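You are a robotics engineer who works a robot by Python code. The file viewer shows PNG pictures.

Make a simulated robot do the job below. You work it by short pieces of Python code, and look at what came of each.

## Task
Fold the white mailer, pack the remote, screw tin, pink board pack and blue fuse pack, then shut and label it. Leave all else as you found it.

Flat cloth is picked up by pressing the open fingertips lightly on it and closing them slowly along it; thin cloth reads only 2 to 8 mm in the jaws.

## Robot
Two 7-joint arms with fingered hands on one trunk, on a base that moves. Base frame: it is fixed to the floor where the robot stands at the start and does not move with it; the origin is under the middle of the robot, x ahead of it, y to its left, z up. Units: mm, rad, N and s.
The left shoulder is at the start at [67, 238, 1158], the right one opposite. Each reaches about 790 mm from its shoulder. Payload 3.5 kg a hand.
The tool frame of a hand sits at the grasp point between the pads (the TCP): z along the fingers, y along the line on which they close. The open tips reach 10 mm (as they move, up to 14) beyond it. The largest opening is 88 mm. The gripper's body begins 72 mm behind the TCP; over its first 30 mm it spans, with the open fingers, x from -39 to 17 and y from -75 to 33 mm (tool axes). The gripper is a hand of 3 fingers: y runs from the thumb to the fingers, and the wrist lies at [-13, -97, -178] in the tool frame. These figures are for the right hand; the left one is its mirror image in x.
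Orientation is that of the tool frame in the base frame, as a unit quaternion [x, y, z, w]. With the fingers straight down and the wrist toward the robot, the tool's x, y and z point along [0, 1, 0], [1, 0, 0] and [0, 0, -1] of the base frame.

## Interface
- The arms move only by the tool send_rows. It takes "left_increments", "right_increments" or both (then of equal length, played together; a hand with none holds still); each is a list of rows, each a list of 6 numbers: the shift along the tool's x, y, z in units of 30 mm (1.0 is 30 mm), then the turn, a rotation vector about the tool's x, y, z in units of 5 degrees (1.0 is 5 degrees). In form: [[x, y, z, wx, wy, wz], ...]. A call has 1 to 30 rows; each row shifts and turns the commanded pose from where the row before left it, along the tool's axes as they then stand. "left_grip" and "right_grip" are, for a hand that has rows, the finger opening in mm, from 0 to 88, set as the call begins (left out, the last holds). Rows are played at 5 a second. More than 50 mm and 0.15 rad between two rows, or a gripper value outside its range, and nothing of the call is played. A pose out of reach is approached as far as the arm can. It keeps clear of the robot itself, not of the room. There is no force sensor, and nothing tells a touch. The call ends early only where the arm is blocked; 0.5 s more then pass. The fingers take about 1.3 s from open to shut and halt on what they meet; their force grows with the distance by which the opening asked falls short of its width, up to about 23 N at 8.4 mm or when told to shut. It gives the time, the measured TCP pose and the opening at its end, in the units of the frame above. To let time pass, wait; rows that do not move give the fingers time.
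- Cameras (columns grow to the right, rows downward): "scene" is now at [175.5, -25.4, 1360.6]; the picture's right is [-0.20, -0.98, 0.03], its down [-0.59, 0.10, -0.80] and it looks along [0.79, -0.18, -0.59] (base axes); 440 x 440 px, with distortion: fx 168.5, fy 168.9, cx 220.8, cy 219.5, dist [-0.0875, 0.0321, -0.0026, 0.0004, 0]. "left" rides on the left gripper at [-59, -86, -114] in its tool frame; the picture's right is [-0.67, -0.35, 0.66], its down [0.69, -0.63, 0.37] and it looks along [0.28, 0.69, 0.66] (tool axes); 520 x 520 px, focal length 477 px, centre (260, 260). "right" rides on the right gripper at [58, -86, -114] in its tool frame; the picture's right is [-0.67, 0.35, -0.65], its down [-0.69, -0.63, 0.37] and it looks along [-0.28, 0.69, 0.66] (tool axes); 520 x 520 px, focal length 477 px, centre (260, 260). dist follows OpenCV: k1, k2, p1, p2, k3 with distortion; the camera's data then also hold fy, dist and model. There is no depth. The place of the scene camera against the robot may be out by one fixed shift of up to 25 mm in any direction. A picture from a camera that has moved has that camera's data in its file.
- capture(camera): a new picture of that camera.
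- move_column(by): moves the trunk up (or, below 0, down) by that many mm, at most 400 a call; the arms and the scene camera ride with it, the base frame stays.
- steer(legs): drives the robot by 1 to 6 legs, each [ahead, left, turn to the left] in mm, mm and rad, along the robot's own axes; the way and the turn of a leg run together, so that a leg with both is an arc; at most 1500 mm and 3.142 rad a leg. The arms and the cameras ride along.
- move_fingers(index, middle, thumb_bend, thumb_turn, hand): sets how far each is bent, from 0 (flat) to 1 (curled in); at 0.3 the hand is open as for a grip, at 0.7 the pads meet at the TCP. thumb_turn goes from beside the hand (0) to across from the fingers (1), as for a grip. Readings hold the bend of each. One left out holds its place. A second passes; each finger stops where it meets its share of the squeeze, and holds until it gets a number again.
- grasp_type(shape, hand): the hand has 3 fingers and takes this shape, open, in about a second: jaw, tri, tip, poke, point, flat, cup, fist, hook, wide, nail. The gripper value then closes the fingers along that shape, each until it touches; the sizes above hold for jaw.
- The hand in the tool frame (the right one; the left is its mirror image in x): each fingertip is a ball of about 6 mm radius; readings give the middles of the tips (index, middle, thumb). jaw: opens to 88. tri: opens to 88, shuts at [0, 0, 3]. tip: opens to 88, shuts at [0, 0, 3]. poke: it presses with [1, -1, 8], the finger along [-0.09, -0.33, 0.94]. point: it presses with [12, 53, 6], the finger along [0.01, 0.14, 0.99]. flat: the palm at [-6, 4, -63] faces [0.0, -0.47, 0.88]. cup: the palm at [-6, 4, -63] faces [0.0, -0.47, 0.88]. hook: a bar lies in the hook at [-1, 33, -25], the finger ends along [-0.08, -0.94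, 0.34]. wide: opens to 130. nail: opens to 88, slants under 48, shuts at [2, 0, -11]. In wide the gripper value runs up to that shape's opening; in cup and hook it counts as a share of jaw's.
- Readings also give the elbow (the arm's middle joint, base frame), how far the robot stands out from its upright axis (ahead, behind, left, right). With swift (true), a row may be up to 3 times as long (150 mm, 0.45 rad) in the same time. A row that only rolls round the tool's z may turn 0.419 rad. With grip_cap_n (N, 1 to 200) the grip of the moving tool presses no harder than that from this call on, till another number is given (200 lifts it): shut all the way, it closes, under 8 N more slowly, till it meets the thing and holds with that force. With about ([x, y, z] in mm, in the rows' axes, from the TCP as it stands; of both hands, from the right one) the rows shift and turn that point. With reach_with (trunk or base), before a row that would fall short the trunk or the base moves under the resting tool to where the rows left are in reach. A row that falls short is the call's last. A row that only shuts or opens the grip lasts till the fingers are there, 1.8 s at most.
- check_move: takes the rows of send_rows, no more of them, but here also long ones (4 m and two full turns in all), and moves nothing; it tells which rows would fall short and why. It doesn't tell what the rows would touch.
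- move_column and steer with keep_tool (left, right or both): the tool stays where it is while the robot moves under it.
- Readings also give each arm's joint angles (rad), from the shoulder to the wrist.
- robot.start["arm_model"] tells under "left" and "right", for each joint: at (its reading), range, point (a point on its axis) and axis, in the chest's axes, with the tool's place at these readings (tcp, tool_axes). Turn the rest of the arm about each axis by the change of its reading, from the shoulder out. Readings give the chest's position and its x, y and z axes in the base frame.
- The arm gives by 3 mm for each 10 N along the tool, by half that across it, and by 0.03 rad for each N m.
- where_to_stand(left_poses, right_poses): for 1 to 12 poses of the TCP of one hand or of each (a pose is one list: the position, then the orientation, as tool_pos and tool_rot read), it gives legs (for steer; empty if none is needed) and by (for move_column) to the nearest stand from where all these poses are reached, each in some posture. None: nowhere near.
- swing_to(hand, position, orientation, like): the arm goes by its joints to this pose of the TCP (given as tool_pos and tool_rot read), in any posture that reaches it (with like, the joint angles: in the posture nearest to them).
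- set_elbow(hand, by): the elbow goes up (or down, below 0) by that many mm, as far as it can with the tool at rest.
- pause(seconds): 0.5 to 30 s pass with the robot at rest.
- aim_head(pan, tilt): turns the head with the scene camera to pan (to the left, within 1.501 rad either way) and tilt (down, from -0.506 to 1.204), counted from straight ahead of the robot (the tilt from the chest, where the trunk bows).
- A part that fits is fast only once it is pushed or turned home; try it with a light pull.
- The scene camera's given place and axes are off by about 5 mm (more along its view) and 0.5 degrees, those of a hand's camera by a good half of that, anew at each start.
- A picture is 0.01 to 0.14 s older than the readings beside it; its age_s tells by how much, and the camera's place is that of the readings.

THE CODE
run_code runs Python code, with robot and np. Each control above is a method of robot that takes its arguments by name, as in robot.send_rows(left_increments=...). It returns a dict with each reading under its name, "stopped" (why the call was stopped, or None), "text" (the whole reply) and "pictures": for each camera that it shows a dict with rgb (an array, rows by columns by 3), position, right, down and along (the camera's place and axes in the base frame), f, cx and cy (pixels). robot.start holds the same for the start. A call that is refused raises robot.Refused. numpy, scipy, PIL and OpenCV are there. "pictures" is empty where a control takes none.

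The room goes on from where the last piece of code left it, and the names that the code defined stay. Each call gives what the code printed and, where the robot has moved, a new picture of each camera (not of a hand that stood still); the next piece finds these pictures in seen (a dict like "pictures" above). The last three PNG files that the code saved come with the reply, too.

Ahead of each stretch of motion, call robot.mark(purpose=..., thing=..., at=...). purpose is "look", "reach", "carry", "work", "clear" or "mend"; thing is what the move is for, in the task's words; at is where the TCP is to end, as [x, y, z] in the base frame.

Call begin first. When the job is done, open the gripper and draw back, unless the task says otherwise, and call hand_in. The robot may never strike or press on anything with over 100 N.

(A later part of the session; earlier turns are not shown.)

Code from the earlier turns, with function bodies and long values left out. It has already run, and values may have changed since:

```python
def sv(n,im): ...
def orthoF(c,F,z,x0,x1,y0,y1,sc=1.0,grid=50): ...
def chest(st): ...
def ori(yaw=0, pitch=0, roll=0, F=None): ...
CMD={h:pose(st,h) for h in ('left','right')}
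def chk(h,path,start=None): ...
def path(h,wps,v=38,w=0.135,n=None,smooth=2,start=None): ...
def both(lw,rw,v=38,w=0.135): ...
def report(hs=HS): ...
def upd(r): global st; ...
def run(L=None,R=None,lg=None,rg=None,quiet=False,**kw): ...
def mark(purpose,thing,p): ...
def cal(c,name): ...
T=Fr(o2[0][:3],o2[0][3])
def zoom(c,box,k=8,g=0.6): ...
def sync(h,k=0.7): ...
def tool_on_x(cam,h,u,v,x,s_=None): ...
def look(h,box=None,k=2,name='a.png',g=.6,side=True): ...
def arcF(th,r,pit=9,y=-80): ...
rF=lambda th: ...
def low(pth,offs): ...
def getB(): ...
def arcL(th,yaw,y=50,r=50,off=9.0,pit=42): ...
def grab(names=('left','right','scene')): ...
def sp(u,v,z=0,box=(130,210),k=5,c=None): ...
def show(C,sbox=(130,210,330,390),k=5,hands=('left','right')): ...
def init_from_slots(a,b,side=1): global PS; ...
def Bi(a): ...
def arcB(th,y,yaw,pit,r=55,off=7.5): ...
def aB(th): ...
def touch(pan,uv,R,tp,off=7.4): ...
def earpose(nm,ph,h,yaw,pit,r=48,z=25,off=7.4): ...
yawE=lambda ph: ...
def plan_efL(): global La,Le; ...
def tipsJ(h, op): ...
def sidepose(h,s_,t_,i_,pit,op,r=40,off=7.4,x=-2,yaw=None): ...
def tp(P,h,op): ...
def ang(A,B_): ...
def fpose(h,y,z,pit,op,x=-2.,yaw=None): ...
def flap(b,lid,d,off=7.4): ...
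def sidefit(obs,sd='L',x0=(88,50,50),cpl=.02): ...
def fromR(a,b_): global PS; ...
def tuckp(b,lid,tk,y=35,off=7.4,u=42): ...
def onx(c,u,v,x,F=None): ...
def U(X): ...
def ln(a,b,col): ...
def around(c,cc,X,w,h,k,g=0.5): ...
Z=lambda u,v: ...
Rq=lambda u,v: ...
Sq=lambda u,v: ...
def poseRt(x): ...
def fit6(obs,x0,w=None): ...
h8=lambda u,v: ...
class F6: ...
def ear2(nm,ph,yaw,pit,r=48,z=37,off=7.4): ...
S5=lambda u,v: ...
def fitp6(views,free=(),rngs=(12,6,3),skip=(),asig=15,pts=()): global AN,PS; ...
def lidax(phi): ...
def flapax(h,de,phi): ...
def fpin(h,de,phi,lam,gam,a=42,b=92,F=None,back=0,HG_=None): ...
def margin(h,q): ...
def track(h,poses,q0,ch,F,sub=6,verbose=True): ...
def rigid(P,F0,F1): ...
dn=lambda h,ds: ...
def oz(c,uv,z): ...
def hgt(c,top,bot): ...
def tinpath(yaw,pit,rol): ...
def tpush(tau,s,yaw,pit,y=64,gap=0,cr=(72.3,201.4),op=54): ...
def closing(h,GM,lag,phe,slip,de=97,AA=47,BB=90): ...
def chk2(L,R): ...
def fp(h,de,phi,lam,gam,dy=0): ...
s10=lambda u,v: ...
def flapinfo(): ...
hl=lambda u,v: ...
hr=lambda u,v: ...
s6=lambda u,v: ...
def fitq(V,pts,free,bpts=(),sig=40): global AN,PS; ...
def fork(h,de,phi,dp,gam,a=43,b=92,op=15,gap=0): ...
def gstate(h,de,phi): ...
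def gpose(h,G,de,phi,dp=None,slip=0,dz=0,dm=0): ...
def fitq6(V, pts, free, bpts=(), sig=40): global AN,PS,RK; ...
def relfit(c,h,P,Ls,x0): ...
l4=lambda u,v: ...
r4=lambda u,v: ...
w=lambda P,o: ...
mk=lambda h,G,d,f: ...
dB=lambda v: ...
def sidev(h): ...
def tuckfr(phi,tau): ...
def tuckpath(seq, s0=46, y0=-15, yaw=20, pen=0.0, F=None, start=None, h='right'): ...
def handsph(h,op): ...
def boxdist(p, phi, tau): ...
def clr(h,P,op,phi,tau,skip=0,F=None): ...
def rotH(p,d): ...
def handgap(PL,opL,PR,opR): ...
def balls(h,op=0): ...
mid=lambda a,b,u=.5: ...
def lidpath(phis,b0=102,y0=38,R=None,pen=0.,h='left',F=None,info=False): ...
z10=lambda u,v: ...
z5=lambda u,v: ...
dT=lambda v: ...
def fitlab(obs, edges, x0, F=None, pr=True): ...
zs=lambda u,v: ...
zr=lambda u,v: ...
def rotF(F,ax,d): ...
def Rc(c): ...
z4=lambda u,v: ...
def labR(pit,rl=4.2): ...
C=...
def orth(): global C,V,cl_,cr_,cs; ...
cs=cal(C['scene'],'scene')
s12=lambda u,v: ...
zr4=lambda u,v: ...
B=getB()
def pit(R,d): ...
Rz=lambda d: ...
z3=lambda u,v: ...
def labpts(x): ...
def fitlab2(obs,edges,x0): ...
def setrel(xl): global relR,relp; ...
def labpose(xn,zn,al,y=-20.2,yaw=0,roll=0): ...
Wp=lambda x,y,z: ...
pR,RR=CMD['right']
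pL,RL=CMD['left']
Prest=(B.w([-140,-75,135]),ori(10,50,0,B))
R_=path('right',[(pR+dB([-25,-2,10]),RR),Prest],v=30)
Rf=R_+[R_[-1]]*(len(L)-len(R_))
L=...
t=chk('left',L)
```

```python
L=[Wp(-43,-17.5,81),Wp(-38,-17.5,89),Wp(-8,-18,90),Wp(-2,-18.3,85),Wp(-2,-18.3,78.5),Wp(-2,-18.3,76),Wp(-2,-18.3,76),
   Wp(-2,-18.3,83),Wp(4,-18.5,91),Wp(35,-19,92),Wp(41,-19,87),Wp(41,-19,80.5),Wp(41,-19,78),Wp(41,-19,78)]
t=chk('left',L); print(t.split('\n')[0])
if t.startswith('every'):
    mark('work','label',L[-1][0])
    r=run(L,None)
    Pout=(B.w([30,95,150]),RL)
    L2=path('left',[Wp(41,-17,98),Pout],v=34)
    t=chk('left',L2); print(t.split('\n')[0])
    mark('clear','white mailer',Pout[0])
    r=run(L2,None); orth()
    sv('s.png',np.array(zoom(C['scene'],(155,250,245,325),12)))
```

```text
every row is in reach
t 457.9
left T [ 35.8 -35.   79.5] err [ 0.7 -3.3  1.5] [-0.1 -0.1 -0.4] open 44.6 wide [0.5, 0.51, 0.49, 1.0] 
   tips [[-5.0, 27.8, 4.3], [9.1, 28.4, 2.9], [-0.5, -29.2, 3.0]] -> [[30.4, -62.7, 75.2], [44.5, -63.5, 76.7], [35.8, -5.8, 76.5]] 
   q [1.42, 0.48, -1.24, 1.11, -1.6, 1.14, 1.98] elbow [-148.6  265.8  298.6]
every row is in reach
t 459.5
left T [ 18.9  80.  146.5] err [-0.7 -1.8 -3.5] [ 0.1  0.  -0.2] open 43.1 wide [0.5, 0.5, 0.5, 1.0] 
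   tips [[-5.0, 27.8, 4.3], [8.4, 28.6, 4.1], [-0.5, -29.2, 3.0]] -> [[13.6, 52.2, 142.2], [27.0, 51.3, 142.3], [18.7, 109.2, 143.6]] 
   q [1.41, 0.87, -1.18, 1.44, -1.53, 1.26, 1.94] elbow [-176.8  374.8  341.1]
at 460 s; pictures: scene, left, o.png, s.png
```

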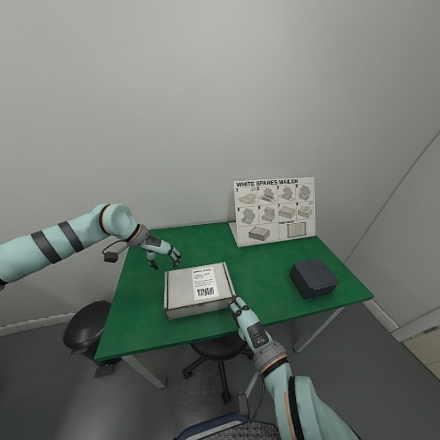

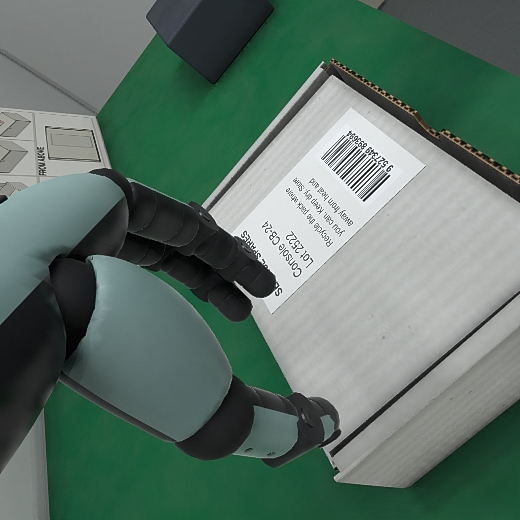

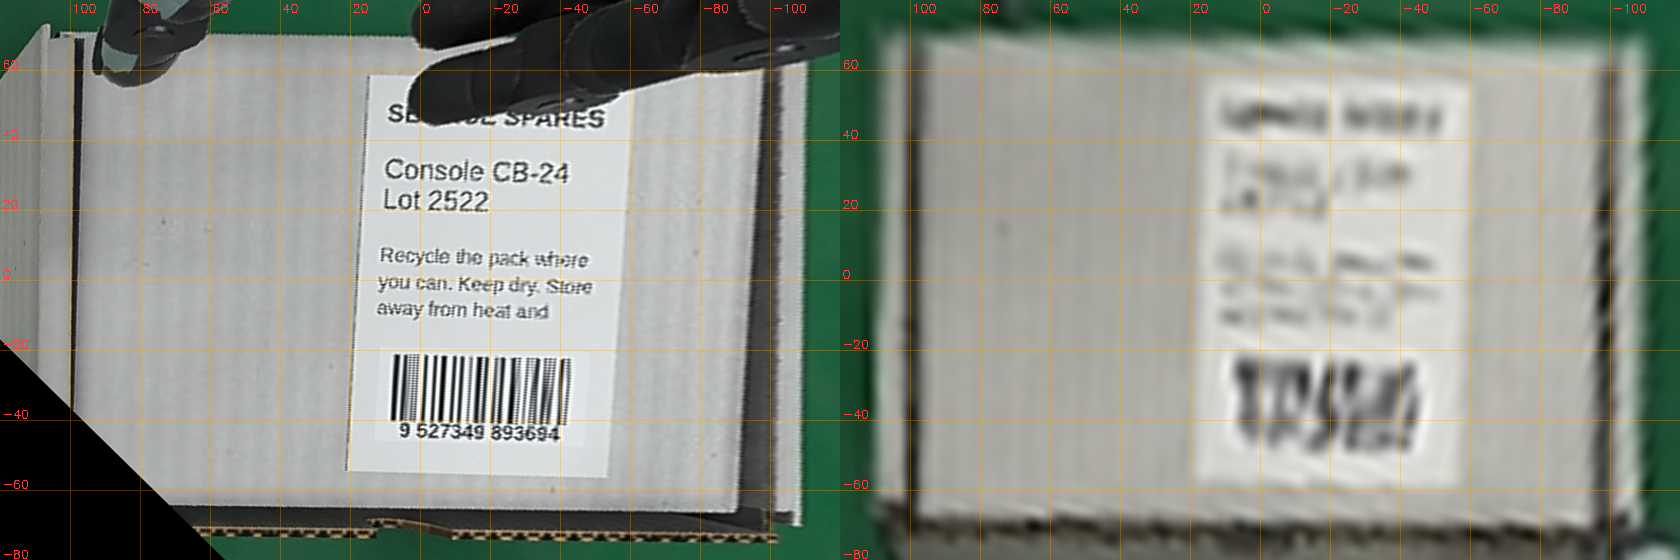

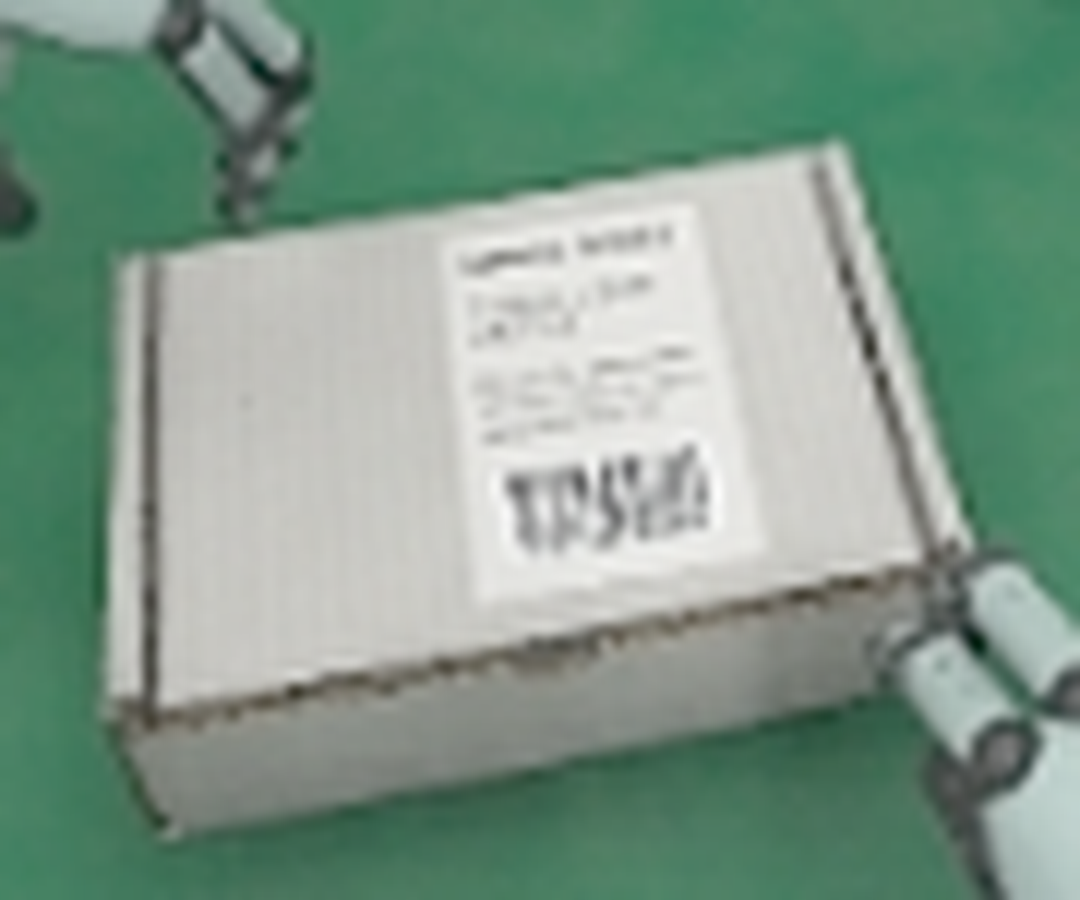

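```python
pL,RL=CMD['left']; pR,RR=CMD['right']
L,R_=both([(B.w([-10,190,190]),RL)],[(B.w([-135,-170,165]),RR)],v=28)
t=chk2(L,R_); print(len(L),t.split('\n')[0])
if t.startswith('every'):
    mark('clear','white mailer',L[-1][0])
    r=run(L,R_,lg=88,rg=88); orth()
    s0=robot.start['pictures']['scene']; c0=cal(s0,'scene')
    sv('cmp.png',np.hstack([np.array(orthoF(c0,T,0,-200,420,-640,380,sc=.8,grid=100)),np.array(orthoF(cs,T,0,-200,420,-640,380,sc=.8,grid=100))]))
    sv('z.png',np.array(zoom(C['left'],(120,0,520,420),2.5)) if False else np.array(zoom(C['left'],(120,0,520,420),2)))
```

```text
5 right hand would fall short: row 1, 2, 3, 4, 5 (row 1: joint 4, 7 at its end (1 is at the shoulder); short by 6.0 mm and 0.0 rad; the last pose is in reach with the trunk moved by 50.0 mm; with reach_with the robot looks for a place from which the rows are in reach)
at 460 s; pictures: scene
```

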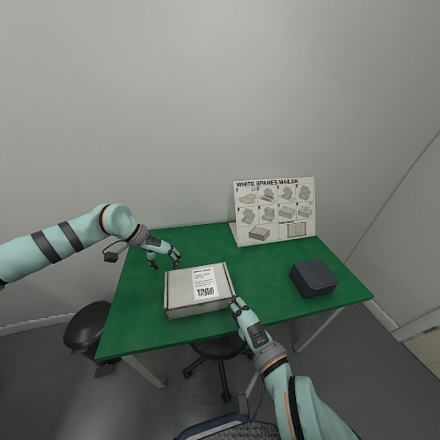

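```python
ok=None
for tgt,Rr in [([-110,-170,135],RR),([-105,-180,140],ori(10,45,0,B)),([-120,-150,125],RR),([-100,-190,150],ori(15,40,0,B))]:
    L,R_=both([(B.w([-10,190,190]),RL)],[(B.w(tgt),Rr)],v=28)
    t=chk2(L,R_); print(tgt,len(L),t.split('\n')[0])
    if t.startswith('every'): ok=(L,R_); break
if ok:
    mark('clear','white mailer',ok[0][-1][0])
    r=run(ok[0],ok[1],lg=88,rg=88); orth()
    s0=robot.start['pictures']['scene']; c0=cal(s0,'scene')
    sv('cmp.png',np.hstack([np.array(orthoF(c0,T,0,-200,420,-640,380,sc=.8,grid=100)),np.array(orthoF(cs,T,0,-200,420,-640,380,sc=.8,grid=100))]))
    sv('z.png',np.array(zoom(C['left'],(120,0,520,420),2)))
```

```text
[-110, -170, 135] 5 every row is in reach
t 461.6
left T [-22.3 174.5 187.7] err [ 1.8 -0.6 -2.3] [ 0.1  0.  -0.2] open 81.1 wide [0.32, 0.3, 0.34, 0.98] 
   tips [[-4.9, 46.3, 2.8], [9.2, 50.5, 2.4], [-0.5, -49.8, 1.0]] -> [[-27.7, 128.2, 184.8], [-13.7, 123.9, 185.2], [-22.3, 224.3, 186.8]] 
   q [1.35, 1.19, -1.1, 1.69, -1.44, 1.34, 1.86] elbow [-235.3  451.8  365. ]
right T [-110.6 -186.9  135.1] err [-0.8  1.7  0.1] [-0.1  0.1 -0.2] open 87.7 wide [0.32, 0.3, 0.34, 0.97] 
   tips [[5.3, 46.8, 3.3], [-8.9, 50.1, 3.8], [0.1, -50.1, 1.3]] -> [[-79.7, -174.8, 168.8], [-74.3, -188.1, 171.0], [-141.1, -193.4, 95.9]] 
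   q [-0.24, 0.4, -0.25, 2.5, 2.8, 0.63, -2.86] elbow [-551.1 -354.9   82.1]
at 462 s; pictures: scene, right, left, o.png, cmp.png, z.png
```

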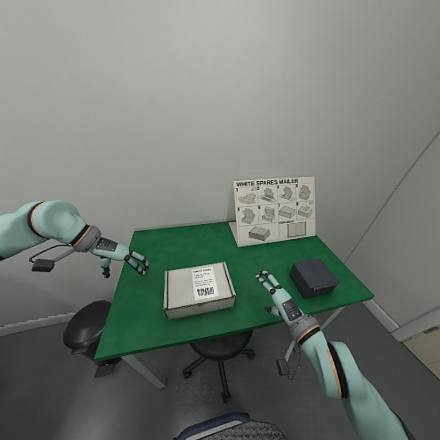

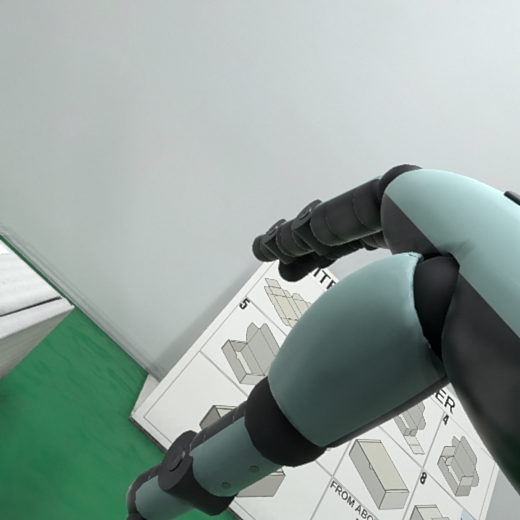

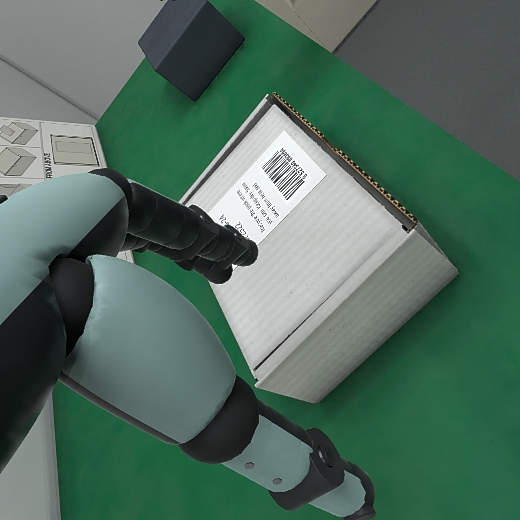

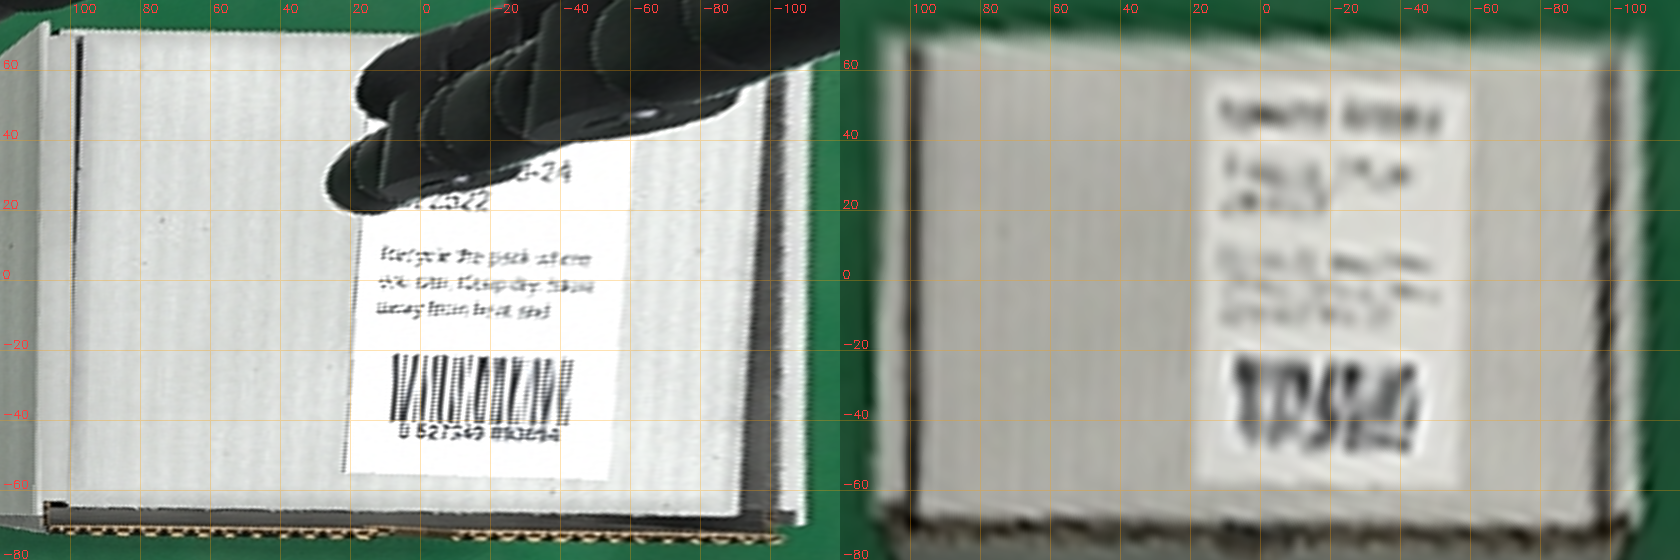

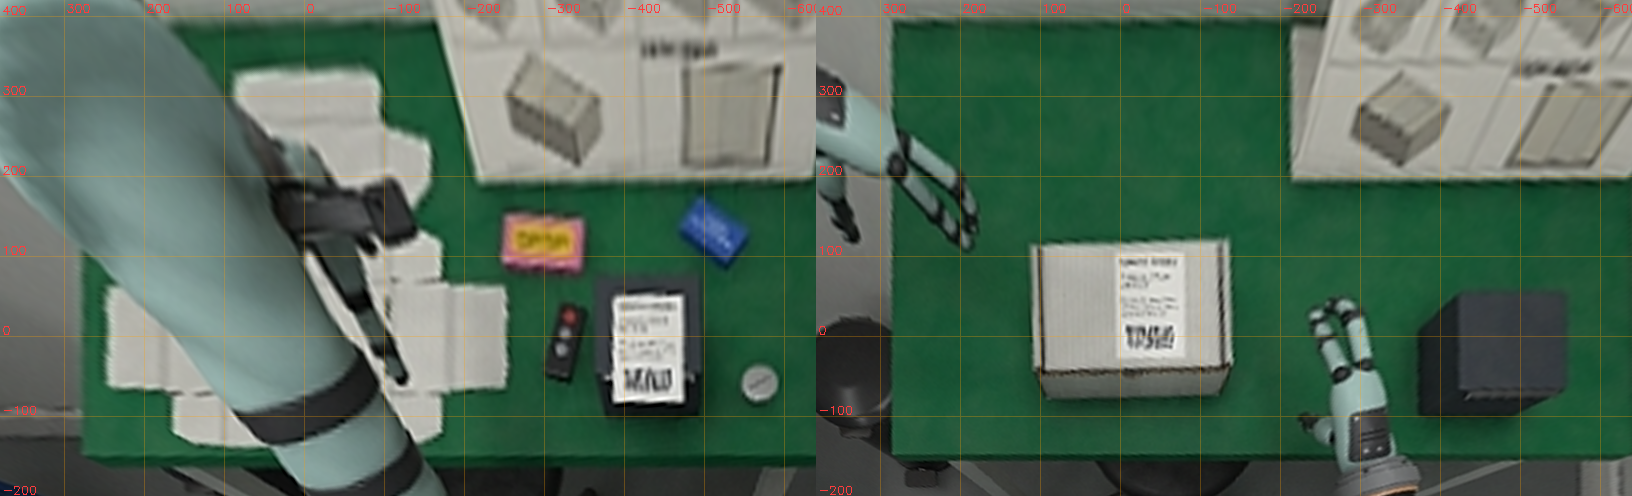

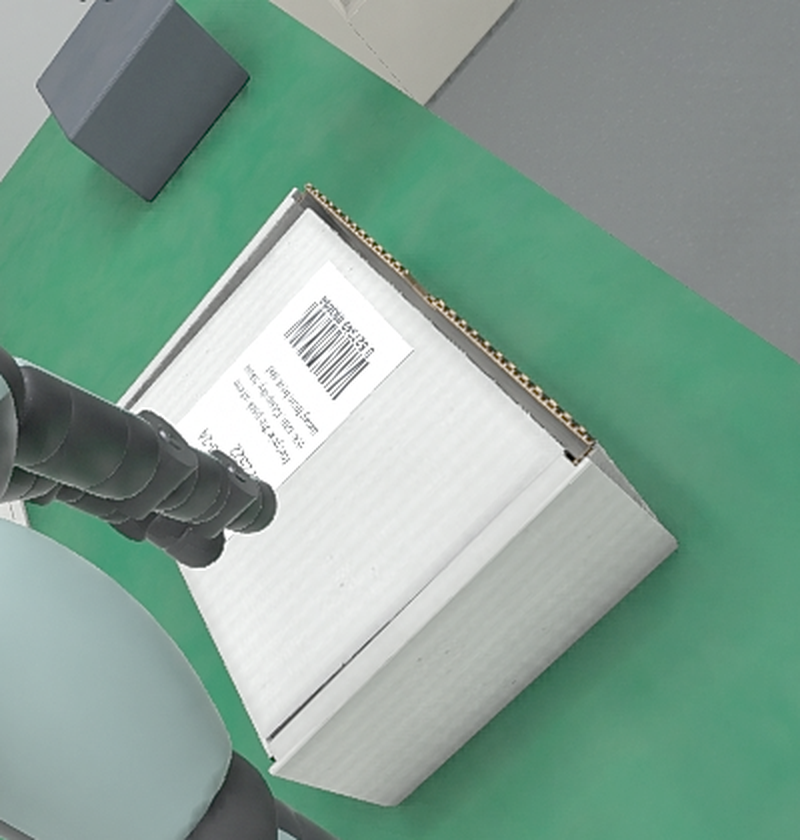

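```python
a=C['left']['rgb'].astype(float)
upd(robot.pause(seconds=5)); orth()
b=C['left']['rgb'].astype(float)
import cv2
d=np.abs(cv2.GaussianBlur(a.mean(2),(5,5),0)-cv2.GaussianBlur(b.mean(2),(5,5),0))[85:410,180:465]
print(d.mean().round(2),d.max().round(1))
sv('z.png',np.array(zoom(C['left'],(170,70,480,420),3)))
```

```text
18.04 176.8
at 469 s; pictures: scene, o.png, z.png
```

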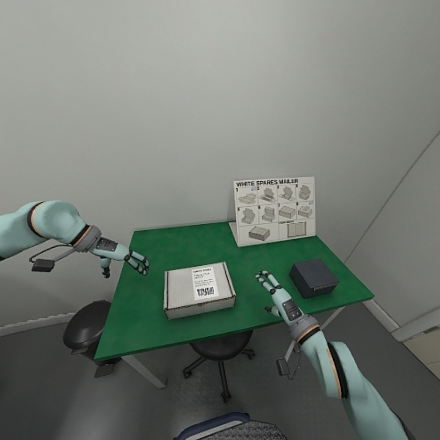

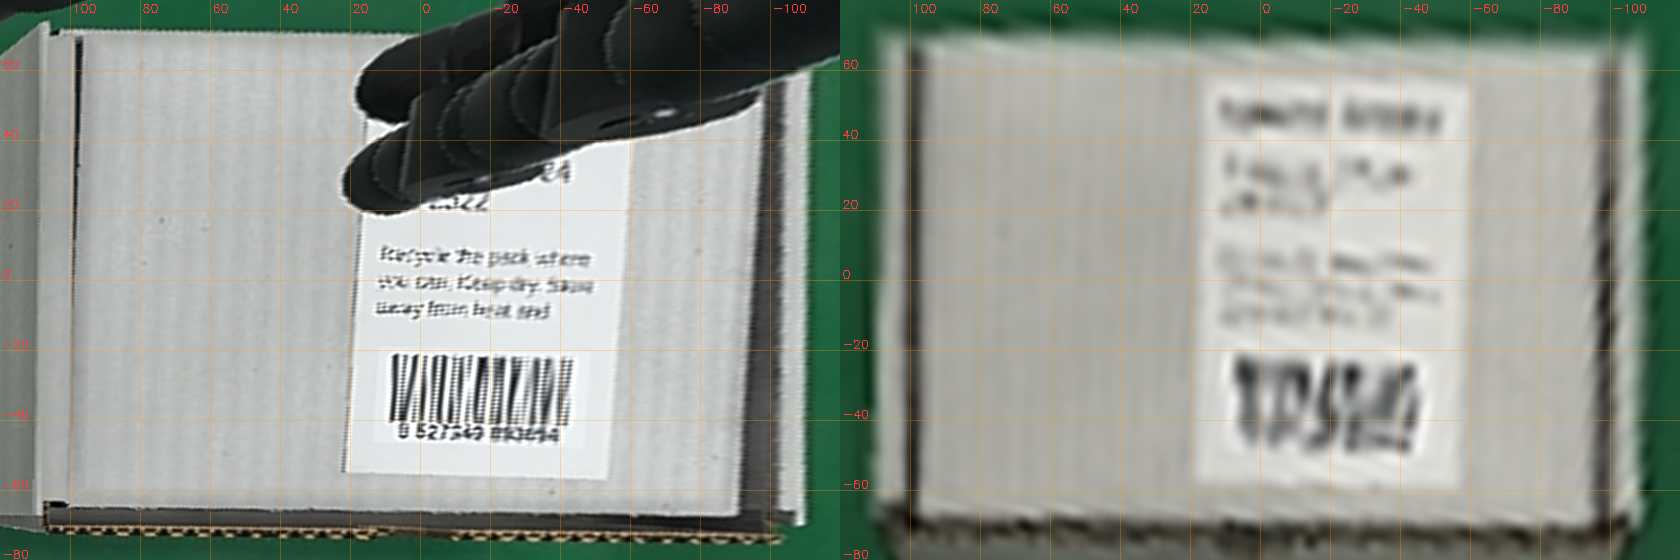

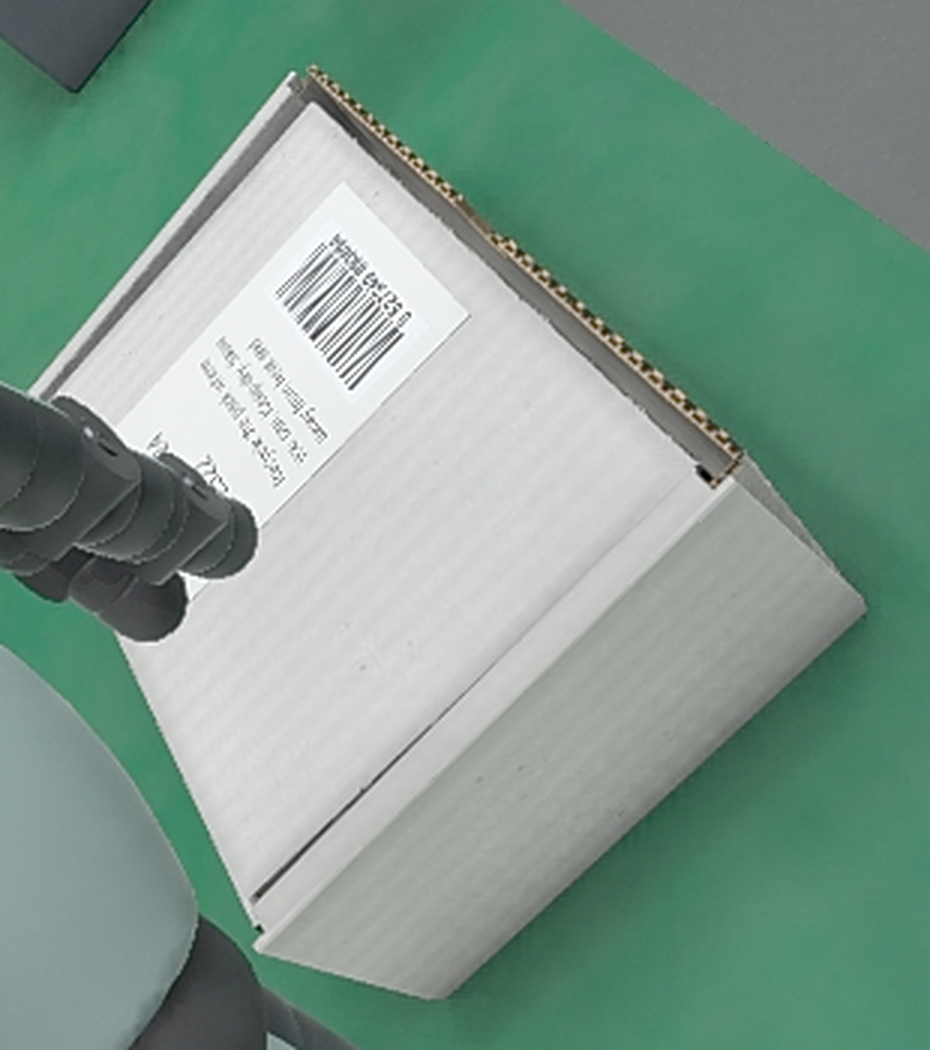

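Request:
hand_in()

```text
Handed in.
```

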